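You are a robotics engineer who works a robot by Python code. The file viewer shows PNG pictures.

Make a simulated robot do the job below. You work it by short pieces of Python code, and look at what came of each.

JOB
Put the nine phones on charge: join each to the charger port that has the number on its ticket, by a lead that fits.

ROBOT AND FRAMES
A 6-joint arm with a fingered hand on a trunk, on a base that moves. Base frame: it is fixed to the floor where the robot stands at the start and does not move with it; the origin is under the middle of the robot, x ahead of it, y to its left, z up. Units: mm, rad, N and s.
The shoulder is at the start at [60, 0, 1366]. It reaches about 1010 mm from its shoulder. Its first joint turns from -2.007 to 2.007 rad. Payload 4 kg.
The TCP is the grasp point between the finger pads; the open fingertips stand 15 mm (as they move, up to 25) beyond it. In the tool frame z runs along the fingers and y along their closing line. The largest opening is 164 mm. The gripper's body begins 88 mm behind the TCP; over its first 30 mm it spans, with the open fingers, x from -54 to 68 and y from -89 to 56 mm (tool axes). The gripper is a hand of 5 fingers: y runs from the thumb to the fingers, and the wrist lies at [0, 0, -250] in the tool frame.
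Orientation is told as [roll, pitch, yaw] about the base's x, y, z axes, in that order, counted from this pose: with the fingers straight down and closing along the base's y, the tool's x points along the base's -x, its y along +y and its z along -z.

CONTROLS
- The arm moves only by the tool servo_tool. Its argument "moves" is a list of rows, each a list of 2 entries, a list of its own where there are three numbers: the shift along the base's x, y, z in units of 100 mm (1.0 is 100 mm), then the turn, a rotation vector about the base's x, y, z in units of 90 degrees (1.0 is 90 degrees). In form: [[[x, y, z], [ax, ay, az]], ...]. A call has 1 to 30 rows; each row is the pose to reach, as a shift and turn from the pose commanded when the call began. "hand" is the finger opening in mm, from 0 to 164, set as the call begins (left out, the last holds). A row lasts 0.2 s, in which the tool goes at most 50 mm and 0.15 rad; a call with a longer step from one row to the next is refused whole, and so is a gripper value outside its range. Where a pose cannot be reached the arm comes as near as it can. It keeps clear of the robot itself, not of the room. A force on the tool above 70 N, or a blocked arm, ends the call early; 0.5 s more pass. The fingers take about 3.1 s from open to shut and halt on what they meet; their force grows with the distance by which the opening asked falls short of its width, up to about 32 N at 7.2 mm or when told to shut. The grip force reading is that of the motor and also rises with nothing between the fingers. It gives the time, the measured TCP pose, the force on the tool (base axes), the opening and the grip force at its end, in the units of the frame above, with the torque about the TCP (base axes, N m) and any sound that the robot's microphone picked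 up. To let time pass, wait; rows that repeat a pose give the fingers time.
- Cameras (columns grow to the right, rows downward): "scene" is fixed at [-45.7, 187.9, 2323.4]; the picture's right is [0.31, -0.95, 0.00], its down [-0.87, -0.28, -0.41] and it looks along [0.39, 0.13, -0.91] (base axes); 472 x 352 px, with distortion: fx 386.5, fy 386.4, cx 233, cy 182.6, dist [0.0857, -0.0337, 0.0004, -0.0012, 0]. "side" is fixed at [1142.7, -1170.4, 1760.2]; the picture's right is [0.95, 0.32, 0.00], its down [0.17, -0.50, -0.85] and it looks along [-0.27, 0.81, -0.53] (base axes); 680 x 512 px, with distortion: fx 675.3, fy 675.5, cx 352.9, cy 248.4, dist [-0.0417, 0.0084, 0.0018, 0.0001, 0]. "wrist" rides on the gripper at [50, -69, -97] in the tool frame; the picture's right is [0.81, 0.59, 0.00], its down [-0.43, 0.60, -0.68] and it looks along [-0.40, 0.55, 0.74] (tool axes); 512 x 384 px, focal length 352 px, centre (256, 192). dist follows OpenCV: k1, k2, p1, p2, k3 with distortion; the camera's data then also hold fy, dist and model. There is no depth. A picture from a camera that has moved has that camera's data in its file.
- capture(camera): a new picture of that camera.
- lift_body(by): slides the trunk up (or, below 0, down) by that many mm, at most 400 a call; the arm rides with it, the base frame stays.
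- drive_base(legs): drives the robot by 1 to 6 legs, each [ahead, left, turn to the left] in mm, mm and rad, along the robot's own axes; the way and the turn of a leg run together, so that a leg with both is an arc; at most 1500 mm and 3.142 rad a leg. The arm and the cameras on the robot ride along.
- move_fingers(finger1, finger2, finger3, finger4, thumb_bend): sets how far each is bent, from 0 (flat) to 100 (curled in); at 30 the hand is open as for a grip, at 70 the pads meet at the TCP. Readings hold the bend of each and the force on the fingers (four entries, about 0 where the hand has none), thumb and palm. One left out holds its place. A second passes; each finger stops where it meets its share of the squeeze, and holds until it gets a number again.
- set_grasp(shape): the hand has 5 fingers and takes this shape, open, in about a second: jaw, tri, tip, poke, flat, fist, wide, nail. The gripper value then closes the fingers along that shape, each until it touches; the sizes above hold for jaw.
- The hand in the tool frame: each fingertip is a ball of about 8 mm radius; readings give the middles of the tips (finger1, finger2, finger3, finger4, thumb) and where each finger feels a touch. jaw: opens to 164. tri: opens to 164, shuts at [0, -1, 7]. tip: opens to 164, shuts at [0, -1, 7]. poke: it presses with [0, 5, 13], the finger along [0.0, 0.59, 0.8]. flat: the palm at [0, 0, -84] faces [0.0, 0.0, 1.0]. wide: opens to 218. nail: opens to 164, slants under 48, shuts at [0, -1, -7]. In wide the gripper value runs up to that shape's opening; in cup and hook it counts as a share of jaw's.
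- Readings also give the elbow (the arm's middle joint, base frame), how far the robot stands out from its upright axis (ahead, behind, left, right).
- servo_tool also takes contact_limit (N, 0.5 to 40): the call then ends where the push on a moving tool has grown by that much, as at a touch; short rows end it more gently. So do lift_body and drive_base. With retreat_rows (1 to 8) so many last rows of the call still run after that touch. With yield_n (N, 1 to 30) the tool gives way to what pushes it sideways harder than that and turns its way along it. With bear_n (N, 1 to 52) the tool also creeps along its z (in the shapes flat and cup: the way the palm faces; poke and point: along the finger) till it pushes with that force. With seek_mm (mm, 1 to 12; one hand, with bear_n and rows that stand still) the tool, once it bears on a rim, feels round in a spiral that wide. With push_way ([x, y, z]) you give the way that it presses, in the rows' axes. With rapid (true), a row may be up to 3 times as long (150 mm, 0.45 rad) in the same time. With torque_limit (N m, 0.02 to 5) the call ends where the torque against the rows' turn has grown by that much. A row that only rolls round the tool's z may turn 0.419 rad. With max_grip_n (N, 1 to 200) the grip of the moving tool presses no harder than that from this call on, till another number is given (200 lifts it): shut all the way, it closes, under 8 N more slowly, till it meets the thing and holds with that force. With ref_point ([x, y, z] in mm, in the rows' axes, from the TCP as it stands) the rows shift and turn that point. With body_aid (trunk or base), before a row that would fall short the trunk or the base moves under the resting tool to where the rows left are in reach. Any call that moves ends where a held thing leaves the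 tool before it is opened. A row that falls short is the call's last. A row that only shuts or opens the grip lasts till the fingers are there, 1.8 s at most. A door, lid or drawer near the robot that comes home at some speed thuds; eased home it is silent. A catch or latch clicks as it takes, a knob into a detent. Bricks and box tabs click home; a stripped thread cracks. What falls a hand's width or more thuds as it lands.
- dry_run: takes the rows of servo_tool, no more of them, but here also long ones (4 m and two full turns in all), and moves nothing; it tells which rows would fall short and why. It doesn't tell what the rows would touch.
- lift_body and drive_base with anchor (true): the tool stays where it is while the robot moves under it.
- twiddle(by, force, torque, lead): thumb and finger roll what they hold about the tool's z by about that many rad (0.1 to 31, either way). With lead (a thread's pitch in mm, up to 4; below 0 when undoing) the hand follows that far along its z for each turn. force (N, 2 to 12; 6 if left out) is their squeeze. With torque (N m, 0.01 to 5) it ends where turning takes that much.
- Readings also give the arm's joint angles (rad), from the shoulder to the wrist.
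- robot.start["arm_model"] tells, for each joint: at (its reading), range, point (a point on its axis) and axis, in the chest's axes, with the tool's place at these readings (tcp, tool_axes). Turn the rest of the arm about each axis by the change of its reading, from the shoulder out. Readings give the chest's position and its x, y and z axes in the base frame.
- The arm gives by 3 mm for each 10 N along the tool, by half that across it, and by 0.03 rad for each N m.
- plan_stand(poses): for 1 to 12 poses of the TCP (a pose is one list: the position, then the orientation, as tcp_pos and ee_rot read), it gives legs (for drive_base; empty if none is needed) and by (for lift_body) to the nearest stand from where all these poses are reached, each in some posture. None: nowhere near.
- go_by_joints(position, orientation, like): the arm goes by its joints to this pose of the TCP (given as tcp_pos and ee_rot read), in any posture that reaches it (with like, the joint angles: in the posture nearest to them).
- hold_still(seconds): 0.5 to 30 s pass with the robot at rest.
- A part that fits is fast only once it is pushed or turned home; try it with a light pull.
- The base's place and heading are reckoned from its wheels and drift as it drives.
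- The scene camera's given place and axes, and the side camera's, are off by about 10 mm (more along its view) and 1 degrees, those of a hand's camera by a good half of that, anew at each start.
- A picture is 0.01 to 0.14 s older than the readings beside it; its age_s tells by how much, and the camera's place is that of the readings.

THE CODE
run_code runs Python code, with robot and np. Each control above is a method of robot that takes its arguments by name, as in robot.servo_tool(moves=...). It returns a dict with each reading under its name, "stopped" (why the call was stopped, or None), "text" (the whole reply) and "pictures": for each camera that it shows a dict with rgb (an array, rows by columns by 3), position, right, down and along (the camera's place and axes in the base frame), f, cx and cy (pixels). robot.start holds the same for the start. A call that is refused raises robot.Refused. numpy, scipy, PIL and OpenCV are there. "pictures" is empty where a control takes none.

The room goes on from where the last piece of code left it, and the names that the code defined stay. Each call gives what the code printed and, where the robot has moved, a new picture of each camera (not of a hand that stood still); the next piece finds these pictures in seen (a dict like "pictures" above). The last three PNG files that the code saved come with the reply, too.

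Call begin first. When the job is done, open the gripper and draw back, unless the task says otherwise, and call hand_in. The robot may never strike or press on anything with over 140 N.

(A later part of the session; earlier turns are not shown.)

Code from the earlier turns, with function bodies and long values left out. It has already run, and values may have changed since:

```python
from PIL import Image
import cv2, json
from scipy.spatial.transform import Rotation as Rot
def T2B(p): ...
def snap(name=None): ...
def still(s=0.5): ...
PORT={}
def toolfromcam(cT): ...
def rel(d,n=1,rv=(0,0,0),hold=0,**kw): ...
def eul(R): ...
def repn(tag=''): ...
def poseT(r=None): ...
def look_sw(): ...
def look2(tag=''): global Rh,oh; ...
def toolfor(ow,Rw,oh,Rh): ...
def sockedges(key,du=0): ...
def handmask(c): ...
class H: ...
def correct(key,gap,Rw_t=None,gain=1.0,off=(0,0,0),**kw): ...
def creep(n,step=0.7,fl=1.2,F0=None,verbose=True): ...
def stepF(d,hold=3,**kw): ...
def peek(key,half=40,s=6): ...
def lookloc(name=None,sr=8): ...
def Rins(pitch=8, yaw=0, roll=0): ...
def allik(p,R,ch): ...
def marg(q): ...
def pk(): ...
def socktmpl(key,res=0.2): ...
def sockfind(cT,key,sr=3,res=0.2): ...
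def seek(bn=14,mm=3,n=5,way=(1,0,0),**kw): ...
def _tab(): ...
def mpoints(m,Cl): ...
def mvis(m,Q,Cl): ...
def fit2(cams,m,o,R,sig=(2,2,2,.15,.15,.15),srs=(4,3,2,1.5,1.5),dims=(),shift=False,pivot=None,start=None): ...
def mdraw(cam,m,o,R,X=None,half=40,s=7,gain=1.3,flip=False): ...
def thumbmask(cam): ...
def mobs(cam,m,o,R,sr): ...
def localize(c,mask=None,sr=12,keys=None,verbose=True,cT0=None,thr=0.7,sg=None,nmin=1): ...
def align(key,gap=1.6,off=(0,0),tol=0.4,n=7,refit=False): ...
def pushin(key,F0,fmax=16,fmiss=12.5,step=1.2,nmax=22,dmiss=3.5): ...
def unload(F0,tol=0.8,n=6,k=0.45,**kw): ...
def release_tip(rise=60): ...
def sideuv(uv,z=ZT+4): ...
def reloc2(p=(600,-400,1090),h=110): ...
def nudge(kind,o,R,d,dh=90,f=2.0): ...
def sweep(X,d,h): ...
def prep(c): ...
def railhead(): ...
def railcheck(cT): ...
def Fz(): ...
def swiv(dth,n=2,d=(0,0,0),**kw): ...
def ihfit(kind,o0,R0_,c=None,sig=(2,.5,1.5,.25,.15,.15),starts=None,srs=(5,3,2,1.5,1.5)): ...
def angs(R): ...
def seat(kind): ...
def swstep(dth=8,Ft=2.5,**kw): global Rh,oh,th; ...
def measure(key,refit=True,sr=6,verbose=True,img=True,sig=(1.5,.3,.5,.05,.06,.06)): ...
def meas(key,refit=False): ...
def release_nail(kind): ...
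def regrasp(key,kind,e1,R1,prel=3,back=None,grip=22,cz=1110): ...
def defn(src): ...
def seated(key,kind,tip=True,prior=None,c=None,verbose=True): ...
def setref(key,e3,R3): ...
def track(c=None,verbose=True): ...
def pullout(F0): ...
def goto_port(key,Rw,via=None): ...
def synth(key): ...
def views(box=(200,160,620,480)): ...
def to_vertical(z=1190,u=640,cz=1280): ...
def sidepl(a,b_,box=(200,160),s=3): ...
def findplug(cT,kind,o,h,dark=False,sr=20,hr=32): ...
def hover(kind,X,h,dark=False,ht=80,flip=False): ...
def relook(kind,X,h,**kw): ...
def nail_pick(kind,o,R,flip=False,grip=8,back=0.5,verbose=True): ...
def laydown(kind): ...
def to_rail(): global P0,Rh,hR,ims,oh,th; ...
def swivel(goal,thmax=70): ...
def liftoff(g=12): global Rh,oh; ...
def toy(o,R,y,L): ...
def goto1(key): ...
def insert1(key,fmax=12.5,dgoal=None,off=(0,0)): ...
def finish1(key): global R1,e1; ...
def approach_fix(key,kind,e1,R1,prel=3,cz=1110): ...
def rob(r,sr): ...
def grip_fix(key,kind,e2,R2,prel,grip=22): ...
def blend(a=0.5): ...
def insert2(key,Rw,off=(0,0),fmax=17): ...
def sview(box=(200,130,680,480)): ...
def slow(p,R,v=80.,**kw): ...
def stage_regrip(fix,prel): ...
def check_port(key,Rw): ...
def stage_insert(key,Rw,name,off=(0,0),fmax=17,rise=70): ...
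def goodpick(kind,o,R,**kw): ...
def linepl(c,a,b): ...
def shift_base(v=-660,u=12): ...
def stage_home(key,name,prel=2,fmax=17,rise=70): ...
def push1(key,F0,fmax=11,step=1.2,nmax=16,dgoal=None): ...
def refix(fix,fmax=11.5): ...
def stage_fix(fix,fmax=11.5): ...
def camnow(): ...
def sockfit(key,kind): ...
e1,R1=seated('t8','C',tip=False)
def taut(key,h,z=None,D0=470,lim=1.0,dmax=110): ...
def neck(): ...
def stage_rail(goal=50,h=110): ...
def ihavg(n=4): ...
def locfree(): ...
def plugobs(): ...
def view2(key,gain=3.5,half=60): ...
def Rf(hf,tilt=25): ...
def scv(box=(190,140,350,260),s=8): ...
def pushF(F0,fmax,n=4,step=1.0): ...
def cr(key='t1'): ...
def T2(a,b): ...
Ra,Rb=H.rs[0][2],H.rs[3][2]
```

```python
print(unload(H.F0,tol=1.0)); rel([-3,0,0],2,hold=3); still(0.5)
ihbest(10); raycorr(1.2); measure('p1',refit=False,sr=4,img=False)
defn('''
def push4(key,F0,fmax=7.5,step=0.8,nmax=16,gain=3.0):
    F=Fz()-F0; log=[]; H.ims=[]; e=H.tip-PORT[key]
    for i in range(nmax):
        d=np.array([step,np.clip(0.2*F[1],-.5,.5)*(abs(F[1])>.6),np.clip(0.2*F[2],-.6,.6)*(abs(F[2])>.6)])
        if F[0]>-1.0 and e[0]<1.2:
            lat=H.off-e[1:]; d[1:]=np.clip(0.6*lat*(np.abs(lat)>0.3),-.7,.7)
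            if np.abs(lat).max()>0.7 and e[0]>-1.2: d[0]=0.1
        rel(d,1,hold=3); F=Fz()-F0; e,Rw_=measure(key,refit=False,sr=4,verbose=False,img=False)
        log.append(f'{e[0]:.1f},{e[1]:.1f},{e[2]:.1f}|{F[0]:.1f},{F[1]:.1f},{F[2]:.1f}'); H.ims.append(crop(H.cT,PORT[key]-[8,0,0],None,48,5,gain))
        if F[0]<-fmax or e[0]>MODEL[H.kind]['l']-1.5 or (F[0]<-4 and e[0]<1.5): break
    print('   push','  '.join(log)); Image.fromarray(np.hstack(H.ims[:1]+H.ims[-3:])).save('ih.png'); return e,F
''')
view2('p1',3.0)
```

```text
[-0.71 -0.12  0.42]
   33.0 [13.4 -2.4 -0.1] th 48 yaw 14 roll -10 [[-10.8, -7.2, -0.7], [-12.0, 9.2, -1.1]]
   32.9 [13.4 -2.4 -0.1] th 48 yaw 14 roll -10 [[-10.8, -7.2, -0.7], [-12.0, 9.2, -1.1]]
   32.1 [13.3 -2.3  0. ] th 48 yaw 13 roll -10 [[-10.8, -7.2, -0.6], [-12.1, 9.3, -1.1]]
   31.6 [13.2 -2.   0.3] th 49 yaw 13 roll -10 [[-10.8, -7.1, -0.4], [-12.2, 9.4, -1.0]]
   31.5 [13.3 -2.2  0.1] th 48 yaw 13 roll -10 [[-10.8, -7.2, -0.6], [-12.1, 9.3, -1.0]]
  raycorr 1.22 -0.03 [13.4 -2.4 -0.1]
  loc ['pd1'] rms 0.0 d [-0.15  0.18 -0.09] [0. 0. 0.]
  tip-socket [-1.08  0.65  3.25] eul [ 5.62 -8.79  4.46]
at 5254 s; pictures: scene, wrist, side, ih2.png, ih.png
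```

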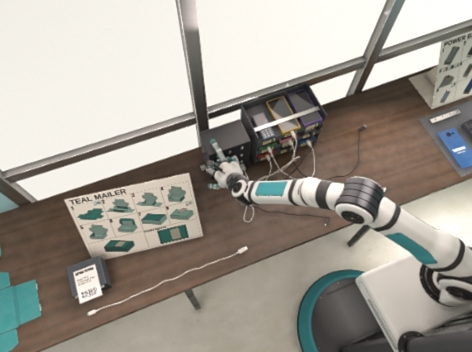

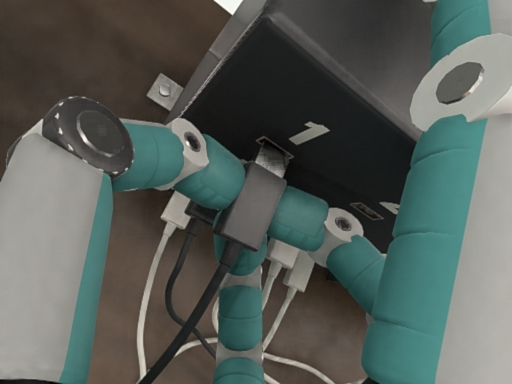

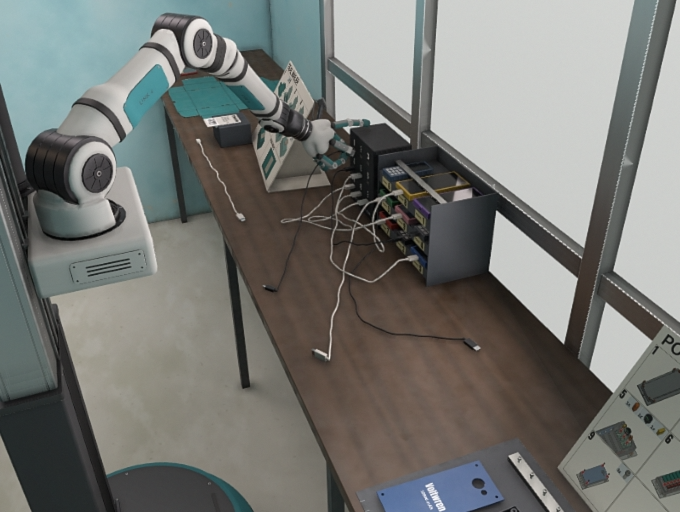

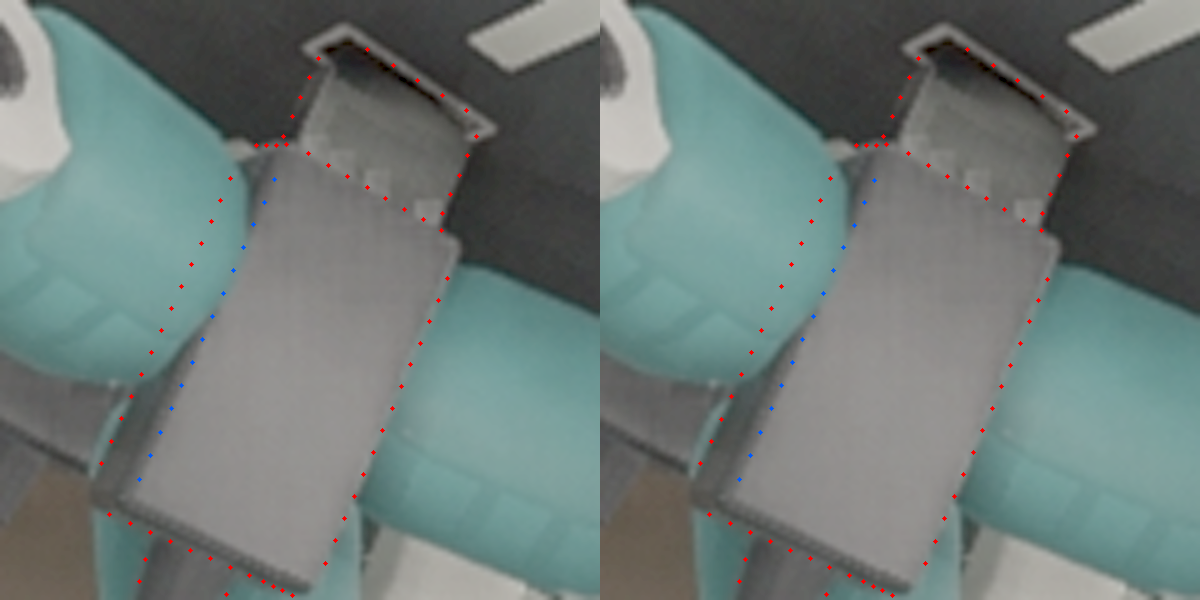

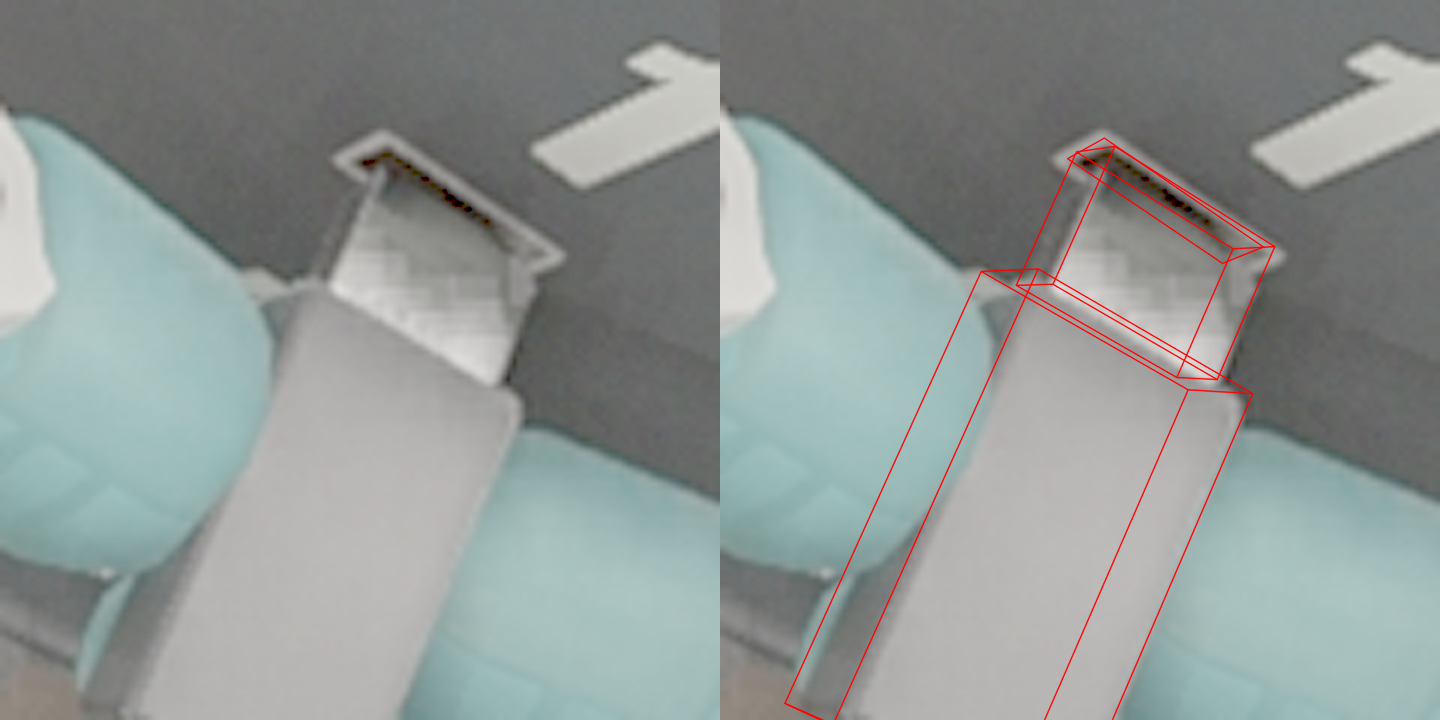

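```python
H.R=Rot.from_matrix([Ra,Rb]).mean().as_matrix(); H.o=np.array([12.0,-0.9,0.9]); H.off=np.array([0.1,-0.5])
measure('p1',refit=False,sr=4,img=False); e=align('p1',gap=1.8,refit=False,off=H.off); still(0.5); H.F0=Fz(); measure('p1',refit=False,sr=4,img=False,verbose=False)
e,F=push4('p1',H.F0); repn('')
```

```text
loc ['pd1'] rms 0.0 d [-0.11  0.14 -0.07] [0. 0. 0.]
  tip-socket [-1.12 -0.89 -0.25] eul [-0.05  0.01  0.27]
   align [[-1.1, -0.9, -0.2], [-3.3, 0.6, 0.8], [-1.9, 0.6, -0.3], [-1.7, -0.4, -0.8], [-1.6, -0.4, -0.7], [-1.7, 0.2, -0.2]]
   push -0.9,0.5,0.4|-0.7,0.2,0.2  -0.2,-0.2,-0.5|-0.5,0.0,0.2  -0.5,0.5,-0.8|-0.4,0.0,0.7  -0.0,1.2,-0.5|-0.5,0.3,0.1  0.9,0.1,-1.0|-0.5,0.4,0.4  0.9,0.1,-1.0|-0.5,-0.3,0.4  2.3,0.1,-1.1|-2.3,0.6,-0.3  2.9,0.3,-1.2|-4.2,0.8,0.3  2.9,0.3,-1.2|-4.0,1.1,0.0  2.3,1.1,0.8|-5.0,0.4,-0.3  3.1,0.8,-0.5|-7.0,0.3,-0.6  3.7,0.8,-1.4|-8.4,0.7,-0.6
 p [ 753.7   -32.35 1006.22] w 12.4 gf 12.2 ff [0.0, 11.7, 1.8, 0.0, 11.9, 0.0] F [-7.79  0.51 -0.97] tips [7.6, 12.6, -8.9] [-7.8, 6.7, -10.7] [-0.1, -12.4, -9.4] [[5.5, 8.5, -7.9], [-2.9, 6.2, -14.0], [0.9, -8.2, -9.1]]
at 5270 s; pictures: scene, wrist, side, ih.png
```

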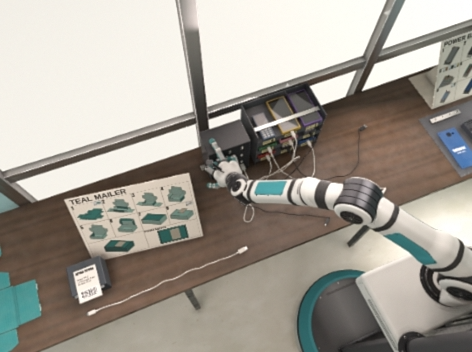

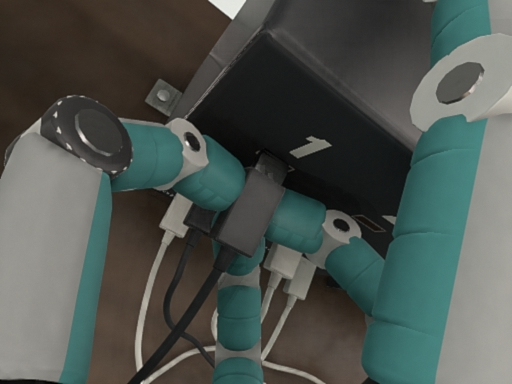

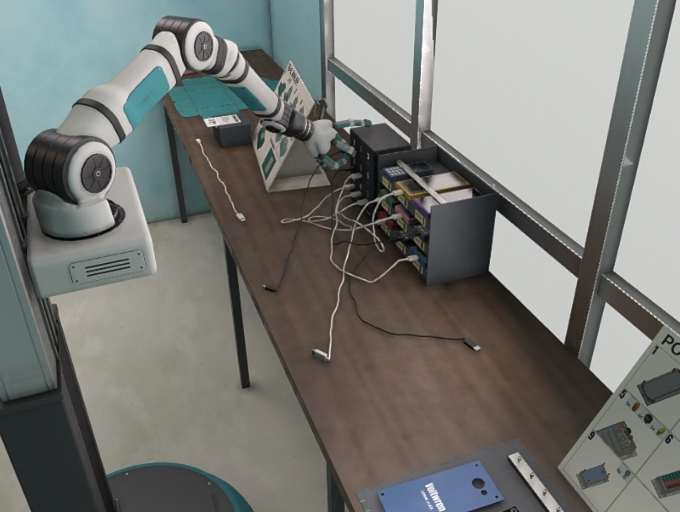

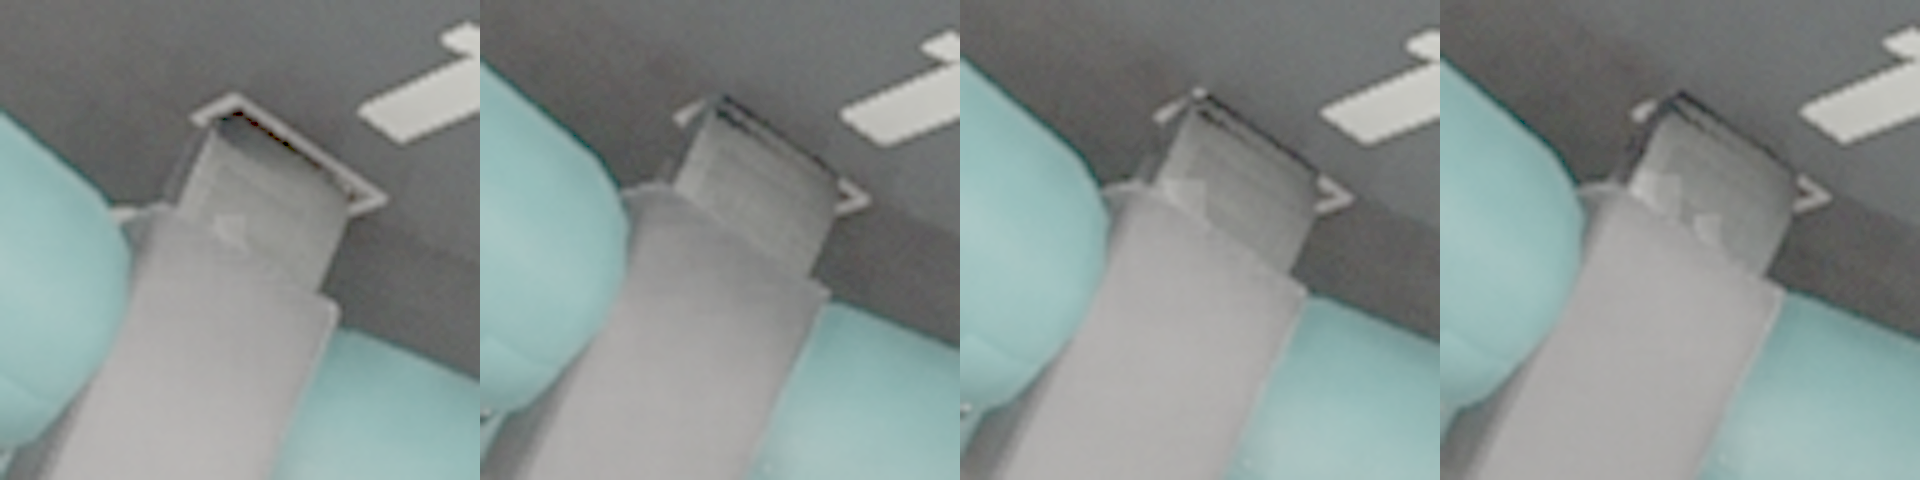

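```python
print(unload(H.F0,tol=1.0)); rel([-3,0,0],2,hold=3); still(0.5)
H.bias=np.array([1.4,-1.2,-1.85]); H.off=np.zeros(2)
measure('p1',refit=False,sr=4,img=False); e=align('p1',gap=1.8,refit=False,off=H.off); still(0.5); H.F0=Fz(); measure('p1',refit=False,sr=4,img=False,verbose=False)
e,F=push4('p1',H.F0,fmax=6); repn('')
```

```text
[-0.83  0.12  0.22]
  loc ['p1', 'pd1', 'p2'] rms 0.47 d [-1.24  0.12  0.95] [-0.03 -0.03  0.05]
  tip-socket [-3.51  1.6   0.45] eul [-0.08  0.1   0.2 ]
   align [[-3.6, 1.6, 0.5], [-4.0, 1.4, -1.0], [-0.2, -0.0, 1.8], [-1.3, -1.3, -0.8], [-2.7, 0.3, 0.3]]
   push -2.2,0.7,0.7|-0.2,-0.2,-0.0  -0.5,0.6,-0.1|-0.2,-0.6,0.0  0.0,-0.1,-0.2|-0.8,0.1,-1.0  0.4,0.4,0.4|-1.6,0.3,-1.2  1.8,0.2,-0.6|-2.6,0.1,-0.5  2.4,0.2,-0.4|-3.8,-0.3,-1.0  2.6,0.3,-0.4|-4.4,-0.2,-1.1  2.9,0.3,-0.5|-4.8,-0.4,-1.7  3.7,0.1,-1.1|-6.0,-0.5,-0.9  3.9,0.2,-1.1|-6.7,-0.7,-1.2
 p [ 756.33  -34.34 1005.82] w 12.4 gf 11.7 ff [0.0, 12.4, 1.5, 0.0, 13.2, 0.0] F [-6.71 -0.54 -1.34] tips [8.4, 12.9, -8.1] [-5.7, 7.8, -10.4] [-0.5, -11.4, -9.1] [[5.9, 8.0, -7.9], [-0.8, 7.3, -13.7], [1.8, -7.5, -7.9]]
at 5289 s; pictures: scene, wrist, side, ih.png
```

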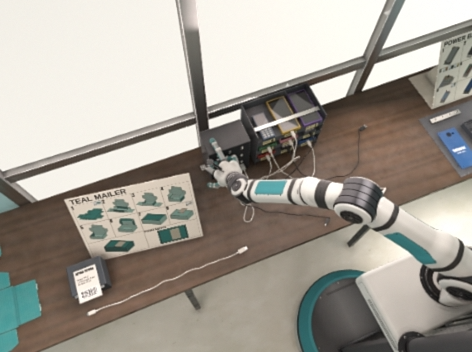

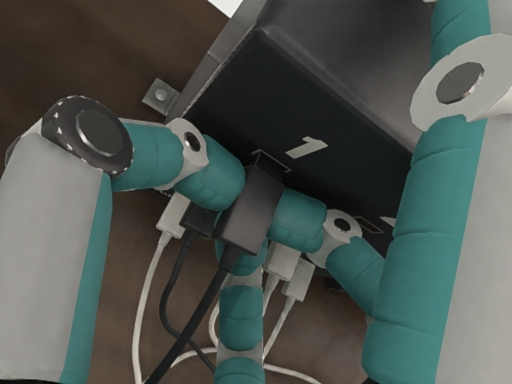

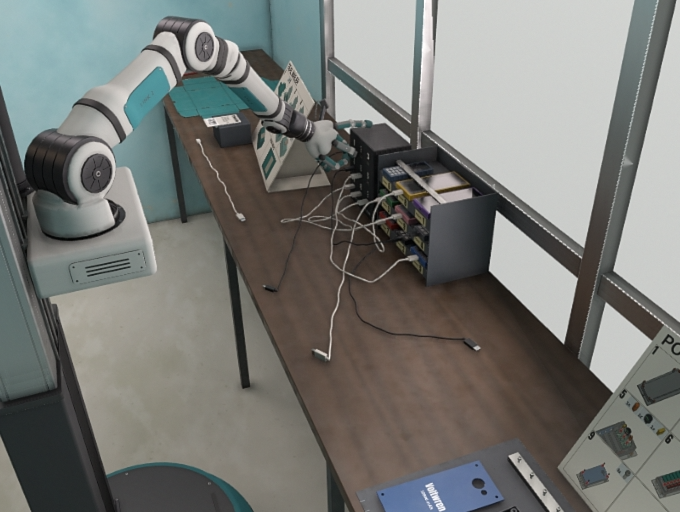

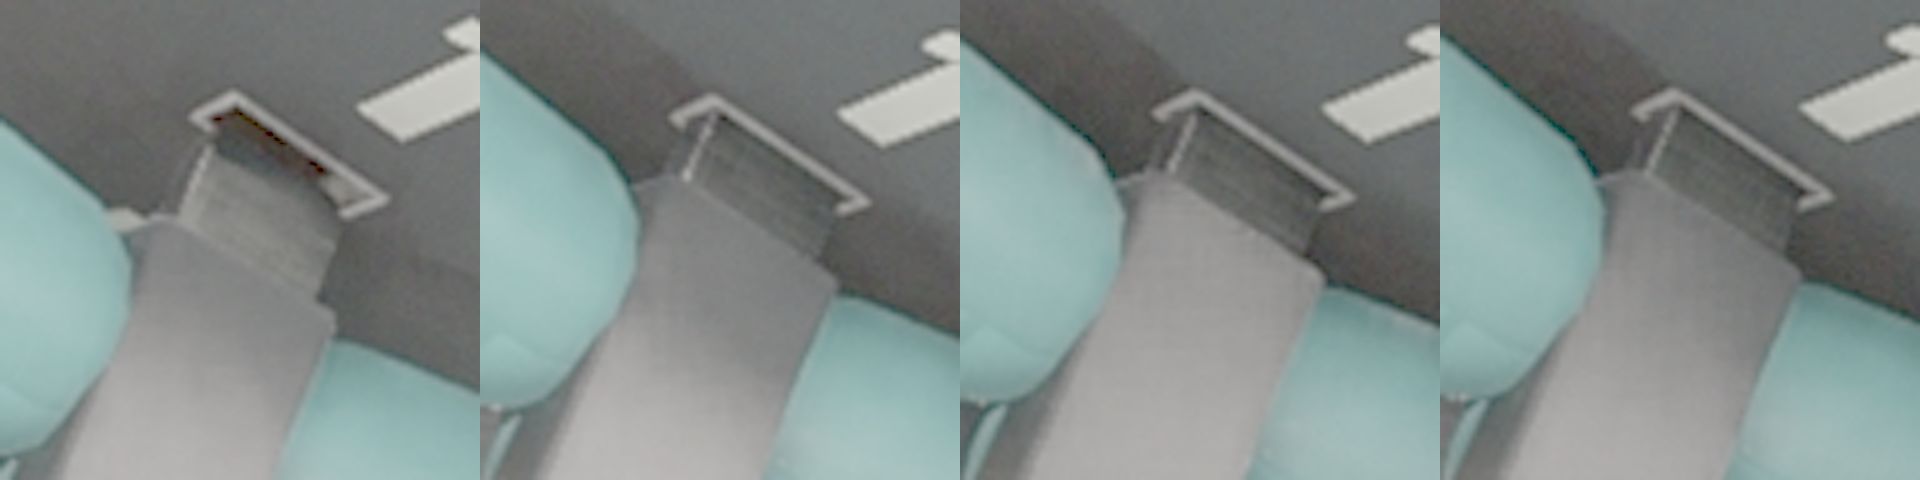

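```python
im0=sockfit('p1','A'); pushF(H.F0,11,n=6); im1=sockfit('p1','A'); Image.fromarray(np.hstack([im0,im1])).save('ih.png'); repn('')
```

```text
fit [-5.9 -0.3 -0.3] [10.1 -4.7  3.8] 26.3 True
    [-7.2 -0.8 -0.8] [ 756.8  -34.3 1005.3]
    [-8.5 -0.  -1.2] [ 756.9  -33.2 1003.3]
    [-8.7 -0.5 -0.5] [ 756.9  -34.1 1004.5]
    [-10.2  -0.   -0.5] [ 757.4  -34.1 1004.7]
    [-10.5  -0.1  -0.6] [ 759.1  -34.5 1004. ]
    [-12.    0.4  -0.6] [ 759.5  -34.2 1003.5]
  fit [-4.6 -0.2 -0.1] [ 8.6 -7.9  3.7] 28.3 True
 p [ 759.52  -34.21 1003.52] w 12.2 gf 12.4 ff [0.0, 12.7, 2.3, 0.0, 13.2, 0.1] F [-11.94   0.51  -0.7 ] tips [7.5, 12.4, -8.5] [-7.1, 8.4, -11.5] [-0.5, -11.4, -9.1] [[6.6, 7.2, -7.9], [-0.9, 7.2, -13.9], [0.9, -7.8, -8.9]]
at 5295 s; pictures: scene, wrist, side, ih.png
```

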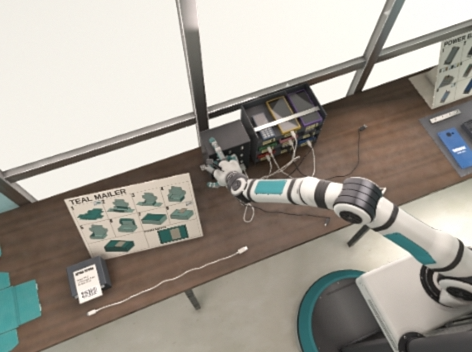

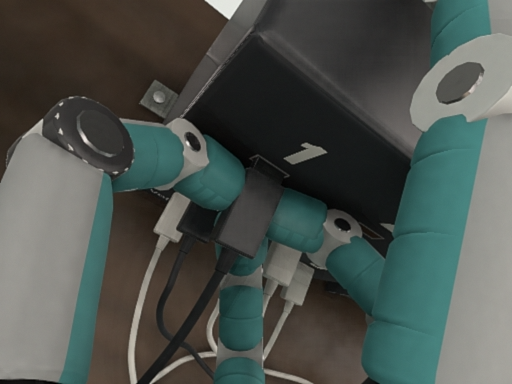

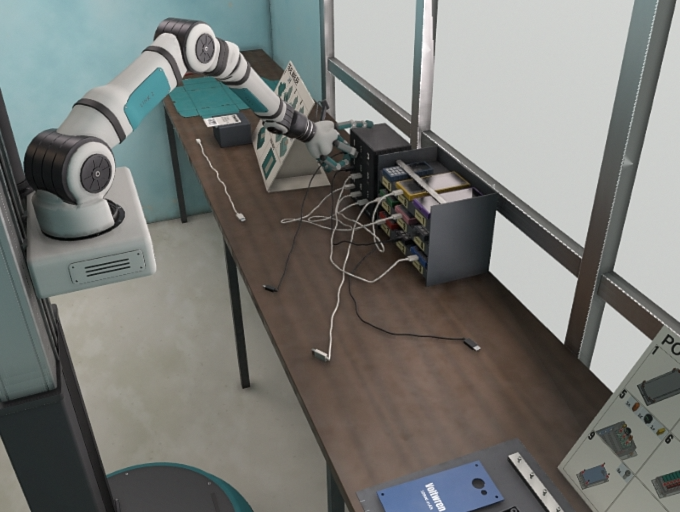

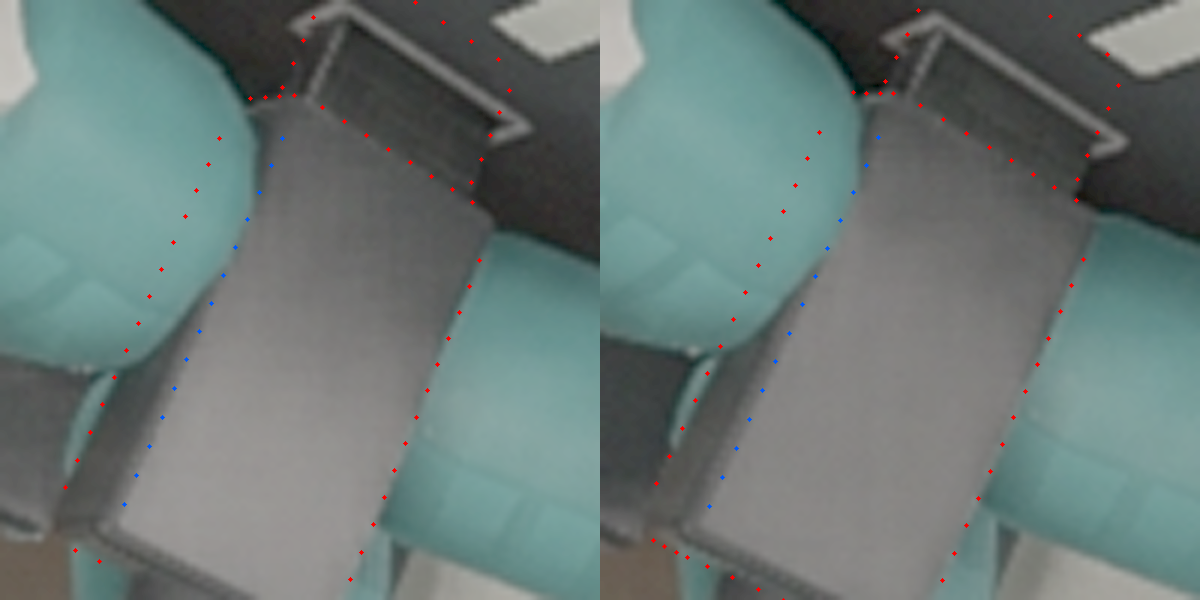

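```python
print(unload(H.F0,tol=2.5)); pt,Rt0=toolfromcam(H.cT); p,R=poseT()
tipv=PORT['p1']+[2,0,0]-pt+[3,0,0]
rel([0,0,0],3,rv=np.radians([-6,6,-3]),hold=3,ref_point=[float(x) for x in T2B(tipv)]); print(Fz()-H.F0); print(unload(H.F0,tol=1.5))
im0=sockfit('p1','A'); pushF(H.F0,11,n=9); im1=sockfit('p1','A'); Image.fromarray(np.hstack([im0,im1])).save('ih.png'); repn('')
```

```text
[-1.55 -0.32  0.15]
[-1.72 -0.63 -0.92]
[0.69 0.19 0.86]
  fit [-4.4 -0.5  0.3] [ 5.8 -0.1  4. ] 28.5 True
    [1.9 0.1 1.5] [ 755.2  -35.9 1004.7]
    [-1.3  0.4 -0.3] [ 755.6  -35.9 1004.4]
    [-4.2  0.5  0.9] [ 756.1  -35.7 1004.3]
    [-5.8  0.7  0.1] [ 757.6  -36.4 1005. ]
    [-6.5  1.3 -0.1] [ 757.6  -36.4 1005. ]
    [-7.5 -0.4  1. ] [ 757.8  -34.3 1004.6]
    [-8.7  0.9 -0. ] [ 758.3  -34.3 1004.6]
    [-9.7 -0.1  0.2] [ 758.3  -34.  1005.3]
    [-11.4   0.5   0.4] [ 758.5  -34.2 1005.3]
  fit [-4.1 -0.5  0.1] [ 6.  -0.1  2.7] 31.5 True
 p [ 758.52  -34.18 1005.32] w 13.1 gf 11.8 ff [0.7, 11.8, 2.9, 0.0, 12.6, 0.1] F [-11.35   0.59   0.3 ] tips [6.7, 13.2, -9.3] [-5.7, 7.4, -12.0] [-0.7, -11.9, -9.2] [[84.9, -28.0, 10.6], [6.1, 7.1, -8.9], [-1.0, 7.4, -15.3], [0.8, -7.2, -8.9]]
at 5308 s; pictures: scene, wrist, side, ih.png
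```

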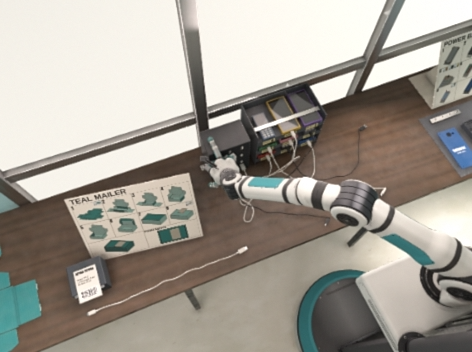

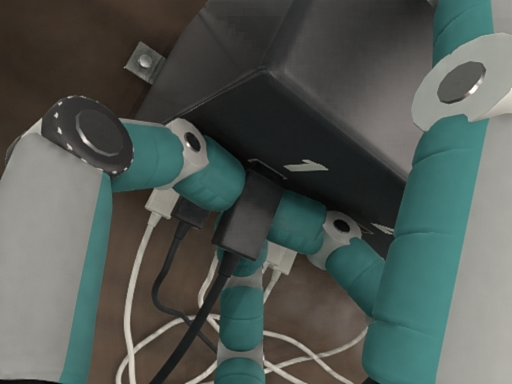

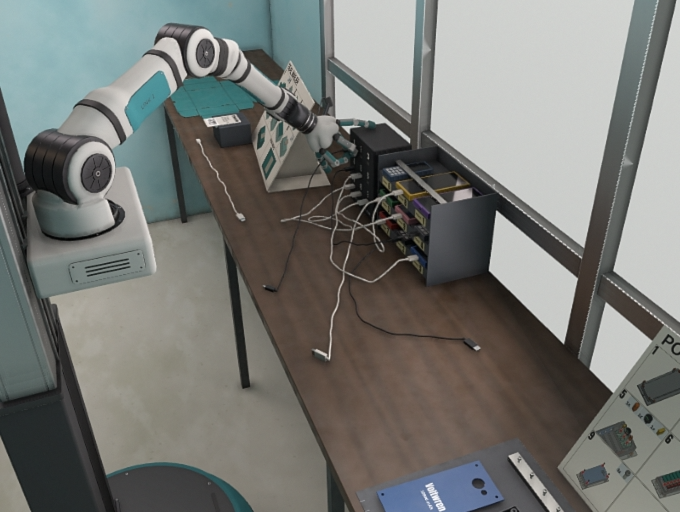

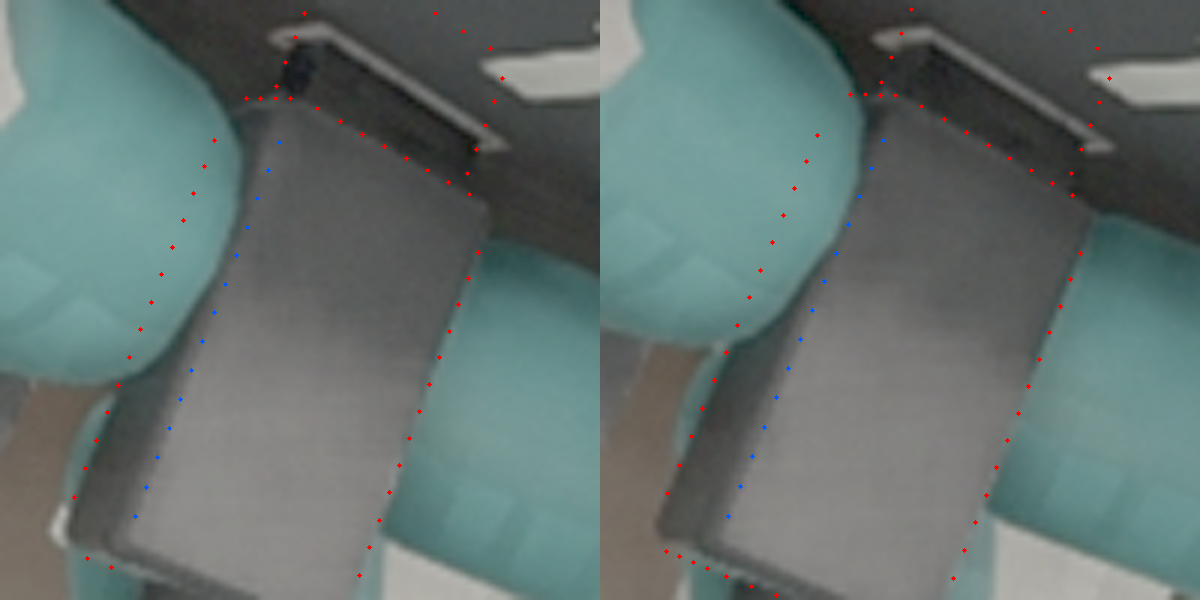

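```python
H.bias=np.zeros(3)
pushF(H.F0,12.3,n=2); finish2('p1',fmax=5); print(e1,eul(R1))
```

```text
[-12.    0.2  -0.2] [ 758.9  -34.  1005.3]
    [-12.8  -0.1  -1.1] [ 759.8  -34.5 1006. ]
  unload [-0.8  0.3  0.3]
  fit [-3.8 -0.5  0.2] [ 5.6 -0.5  2.4] 29.0 True
  fit [-3.9 -0.4  0.1] [ 2.  -1.2  2.1] 36.4 True
  fit [-3.7 -0.9 -0.4] [ 2.1  6.  -1.6] 34.7 True
[-3.72 -0.86 -0.44] [ 2.07  5.99 -1.65]
at 5322 s; pictures: scene, wrist, side, ih.png
```

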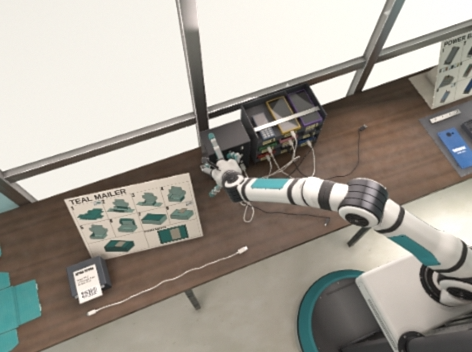

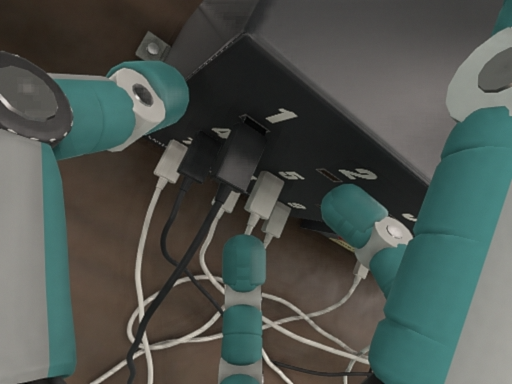

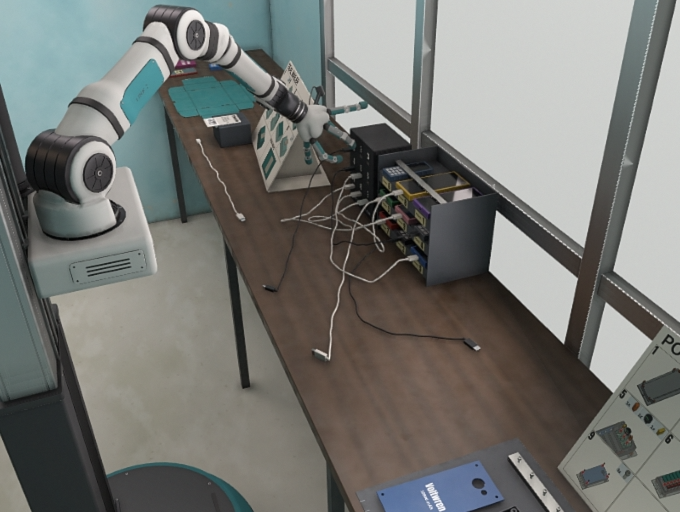

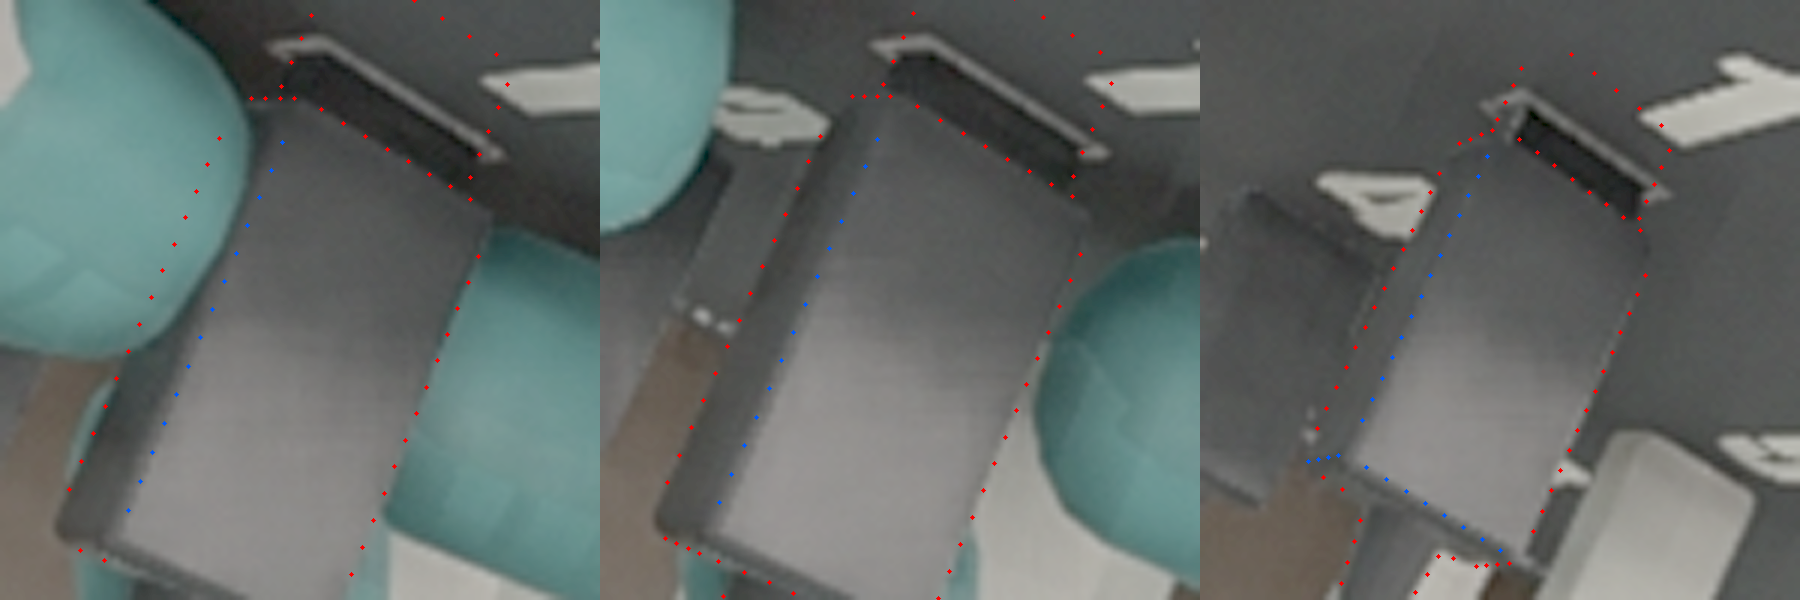

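```python
e1=np.array([-3.9,-0.4,0.0]); R1=Rot.from_euler('xyz',[1,-1.5,1.5],degrees=True).as_matrix()
approach_first('p1','A',e1,R1,3); sc=sview(); Image.fromarray((255*(cv2.resize(snap()['rgb'],None,fx=2,fy=2,interpolation=cv2.INTER_CUBIC)/255.)**(1/1.7)).astype(np.uint8)).save('w.png')
```

```text
at 5335 s; pictures: scene, wrist, side, side.png, w.png
```

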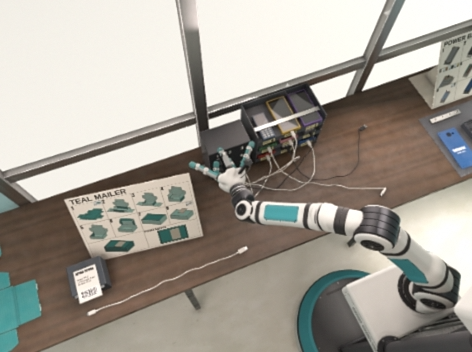

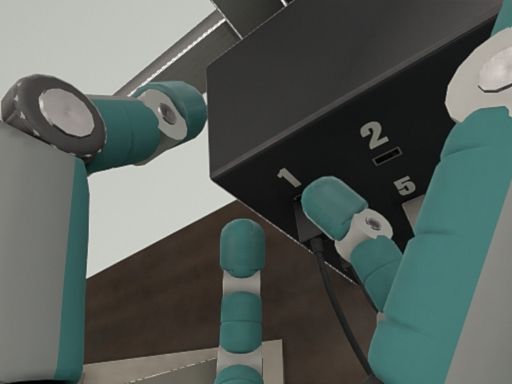

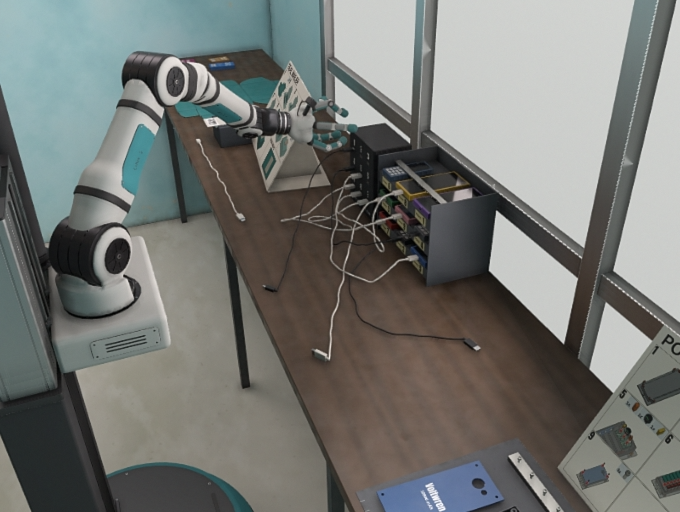

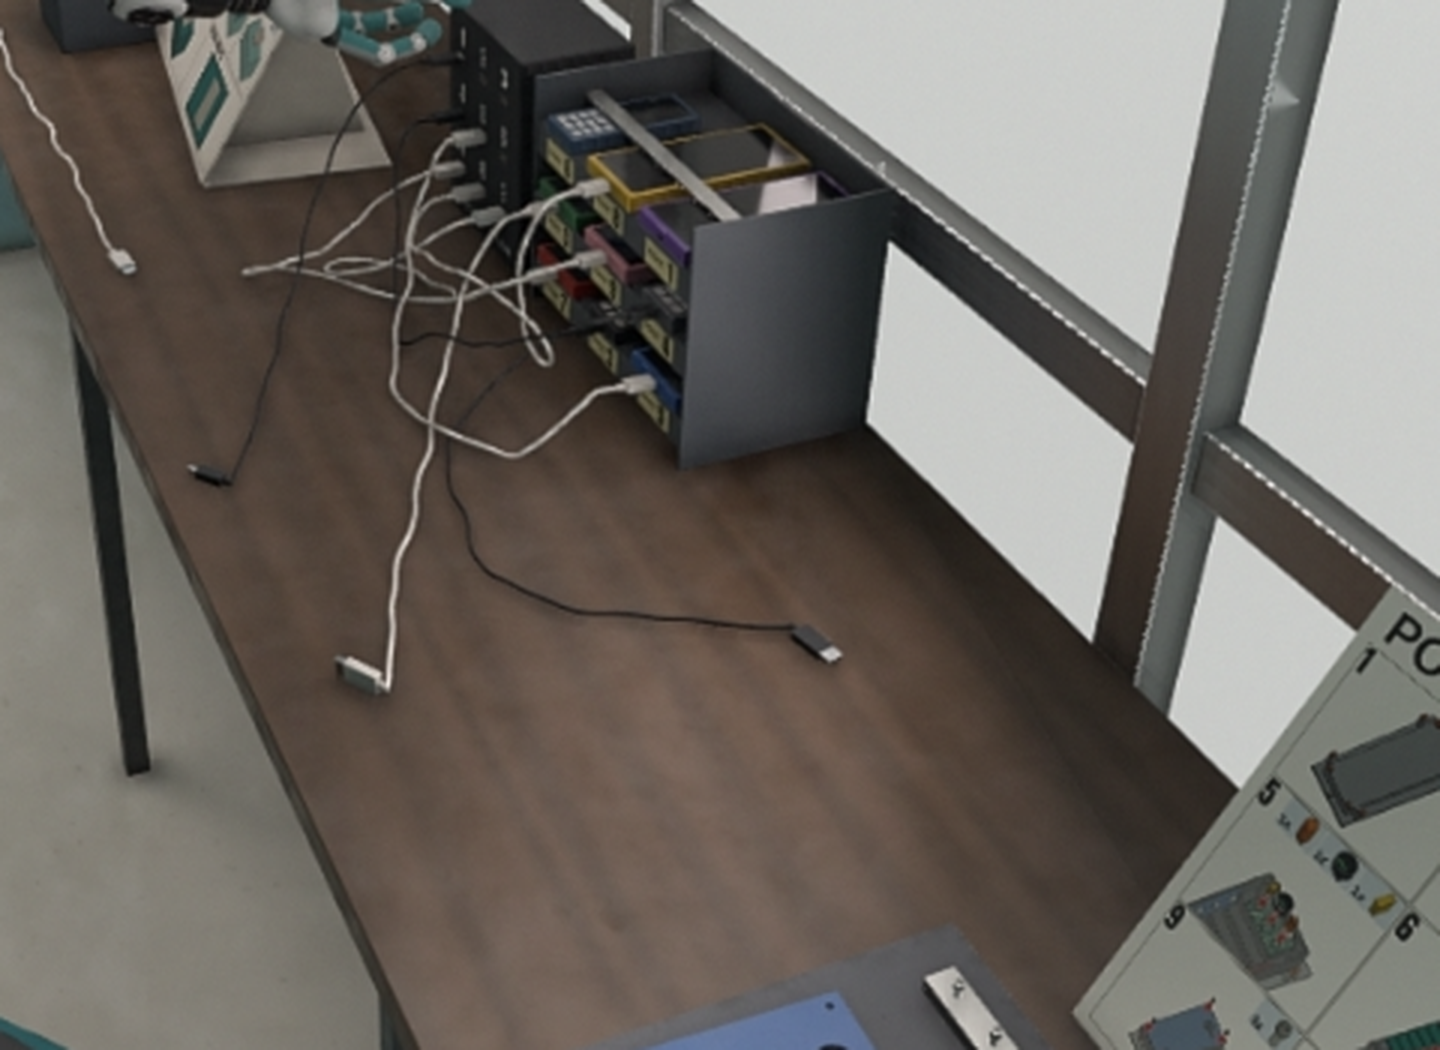

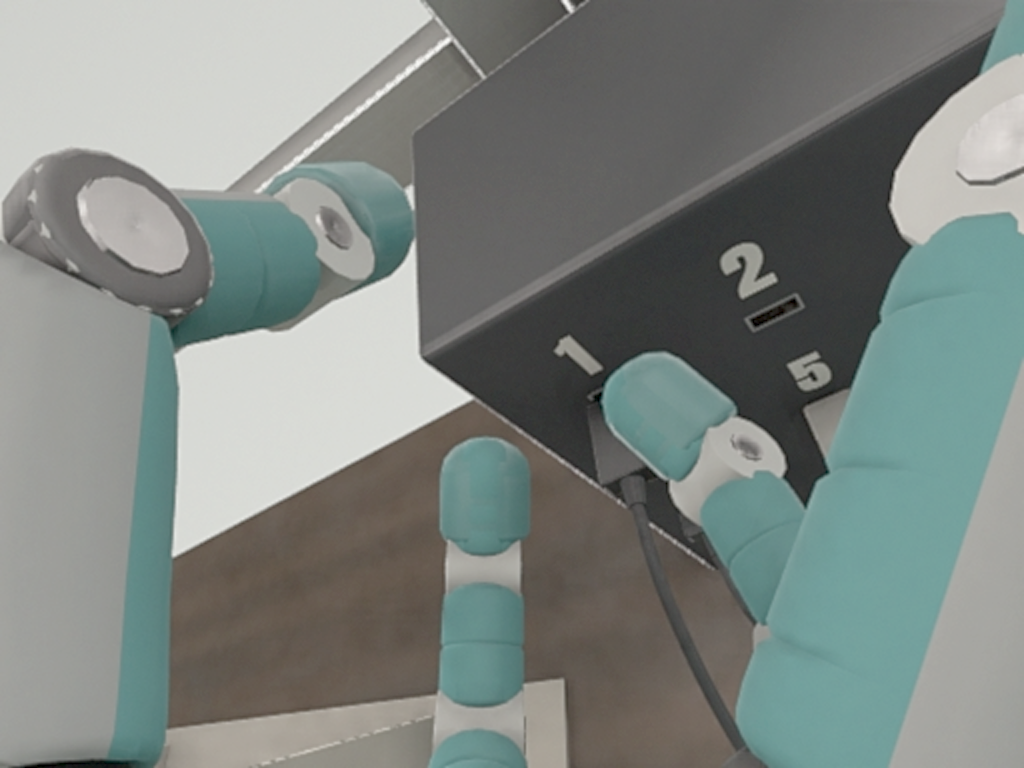

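```python
pb=np.array([(425,60),(385,78),(355,105),(328,160),(305,230),(280,330)])/3+[200,130]
X=curve3(H.v[0],[(635,500),(655,570),(690,655),(735,740)],sc,pb*2)
approach_last('p1','A',e1,R1,3); Image.fromarray(H.sim).save('ih.png')
```

```text
(635, 500) [ 729.  -37. 1021.] 0.1
(655, 570) [ 712.  -36. 1015.] 0.1
(690, 655) [ 692.  -37. 1010.] 0.1
(735, 740) [674. -39. 998.] 0.1
  seated p1 [-3.91 -0.01  0.24] [ 0.6  2.5 -0.6] 78 0.47 40.7 
  q [-0.799, 0.867, 0.0, 1.492, 0.991, -1.042, 2.517]
at 5338 s; pictures: scene, wrist, side, ih.png
```

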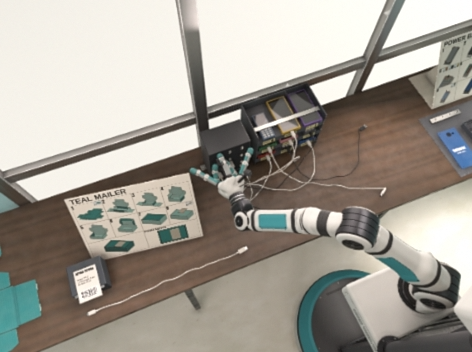

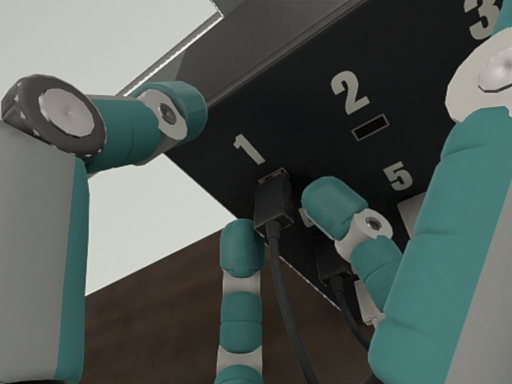

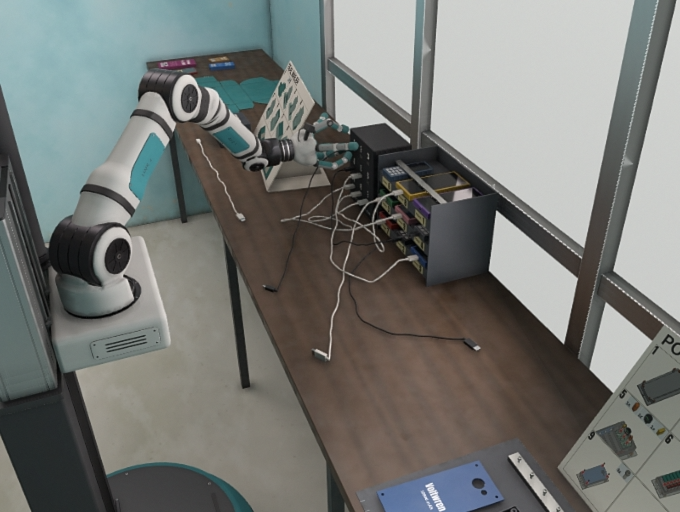

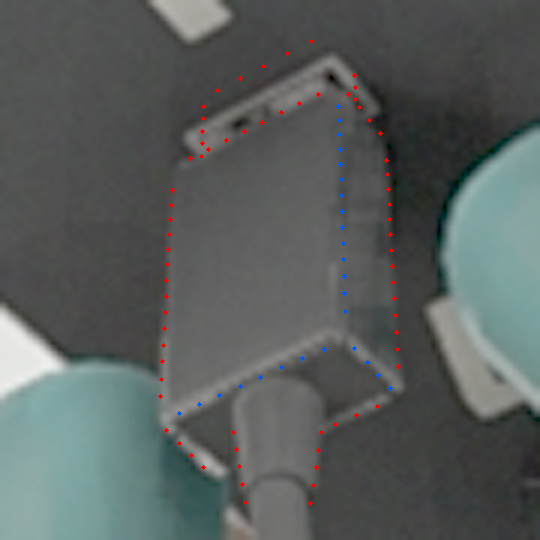

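```python
grip_fix('p1','A',H.e2,H.R2,3); Image.fromarray(H.im).save('ih.png')
```

```text
seated p1 [-4.08  0.04  0.31] [ 0.3  2.7 -0.3] 77 0.47 43.5 
  seated p1 [-4.22  0.1   0.35] [ 1.   2.1 -0.7] 57 0.34 35.3 
  grip err [ 0.4 -0.5  0.9] F [-0.2 -0.1 -0.4]
  gripped p [ 739.37  -33.32 1015.04] w 6.5 gf 22.6 ff [0.0, 14.4, 14.5, 0.0, 22.0, 0.0] F [-1.57 -0.33  0.82] tips [6.6, 7.2, 5.4] [-6.2, 8.9, 6.0] [0.2, -9.0, 6.2] [[5.1, 4.8, 6.4], [-5.5, 5.4, 5.8], [0.4, -4.4, 6.0]] 
  seated p1 [-3.73 -0.07  0.34] [ 0.2 -3.7 -2.8] 57 0.7 20.4 
  inhand [ 1.27 -2.64 24.9 ] [8.9 2.8 0.3]
at 5352 s; pictures: scene, wrist, side, ih.png
```

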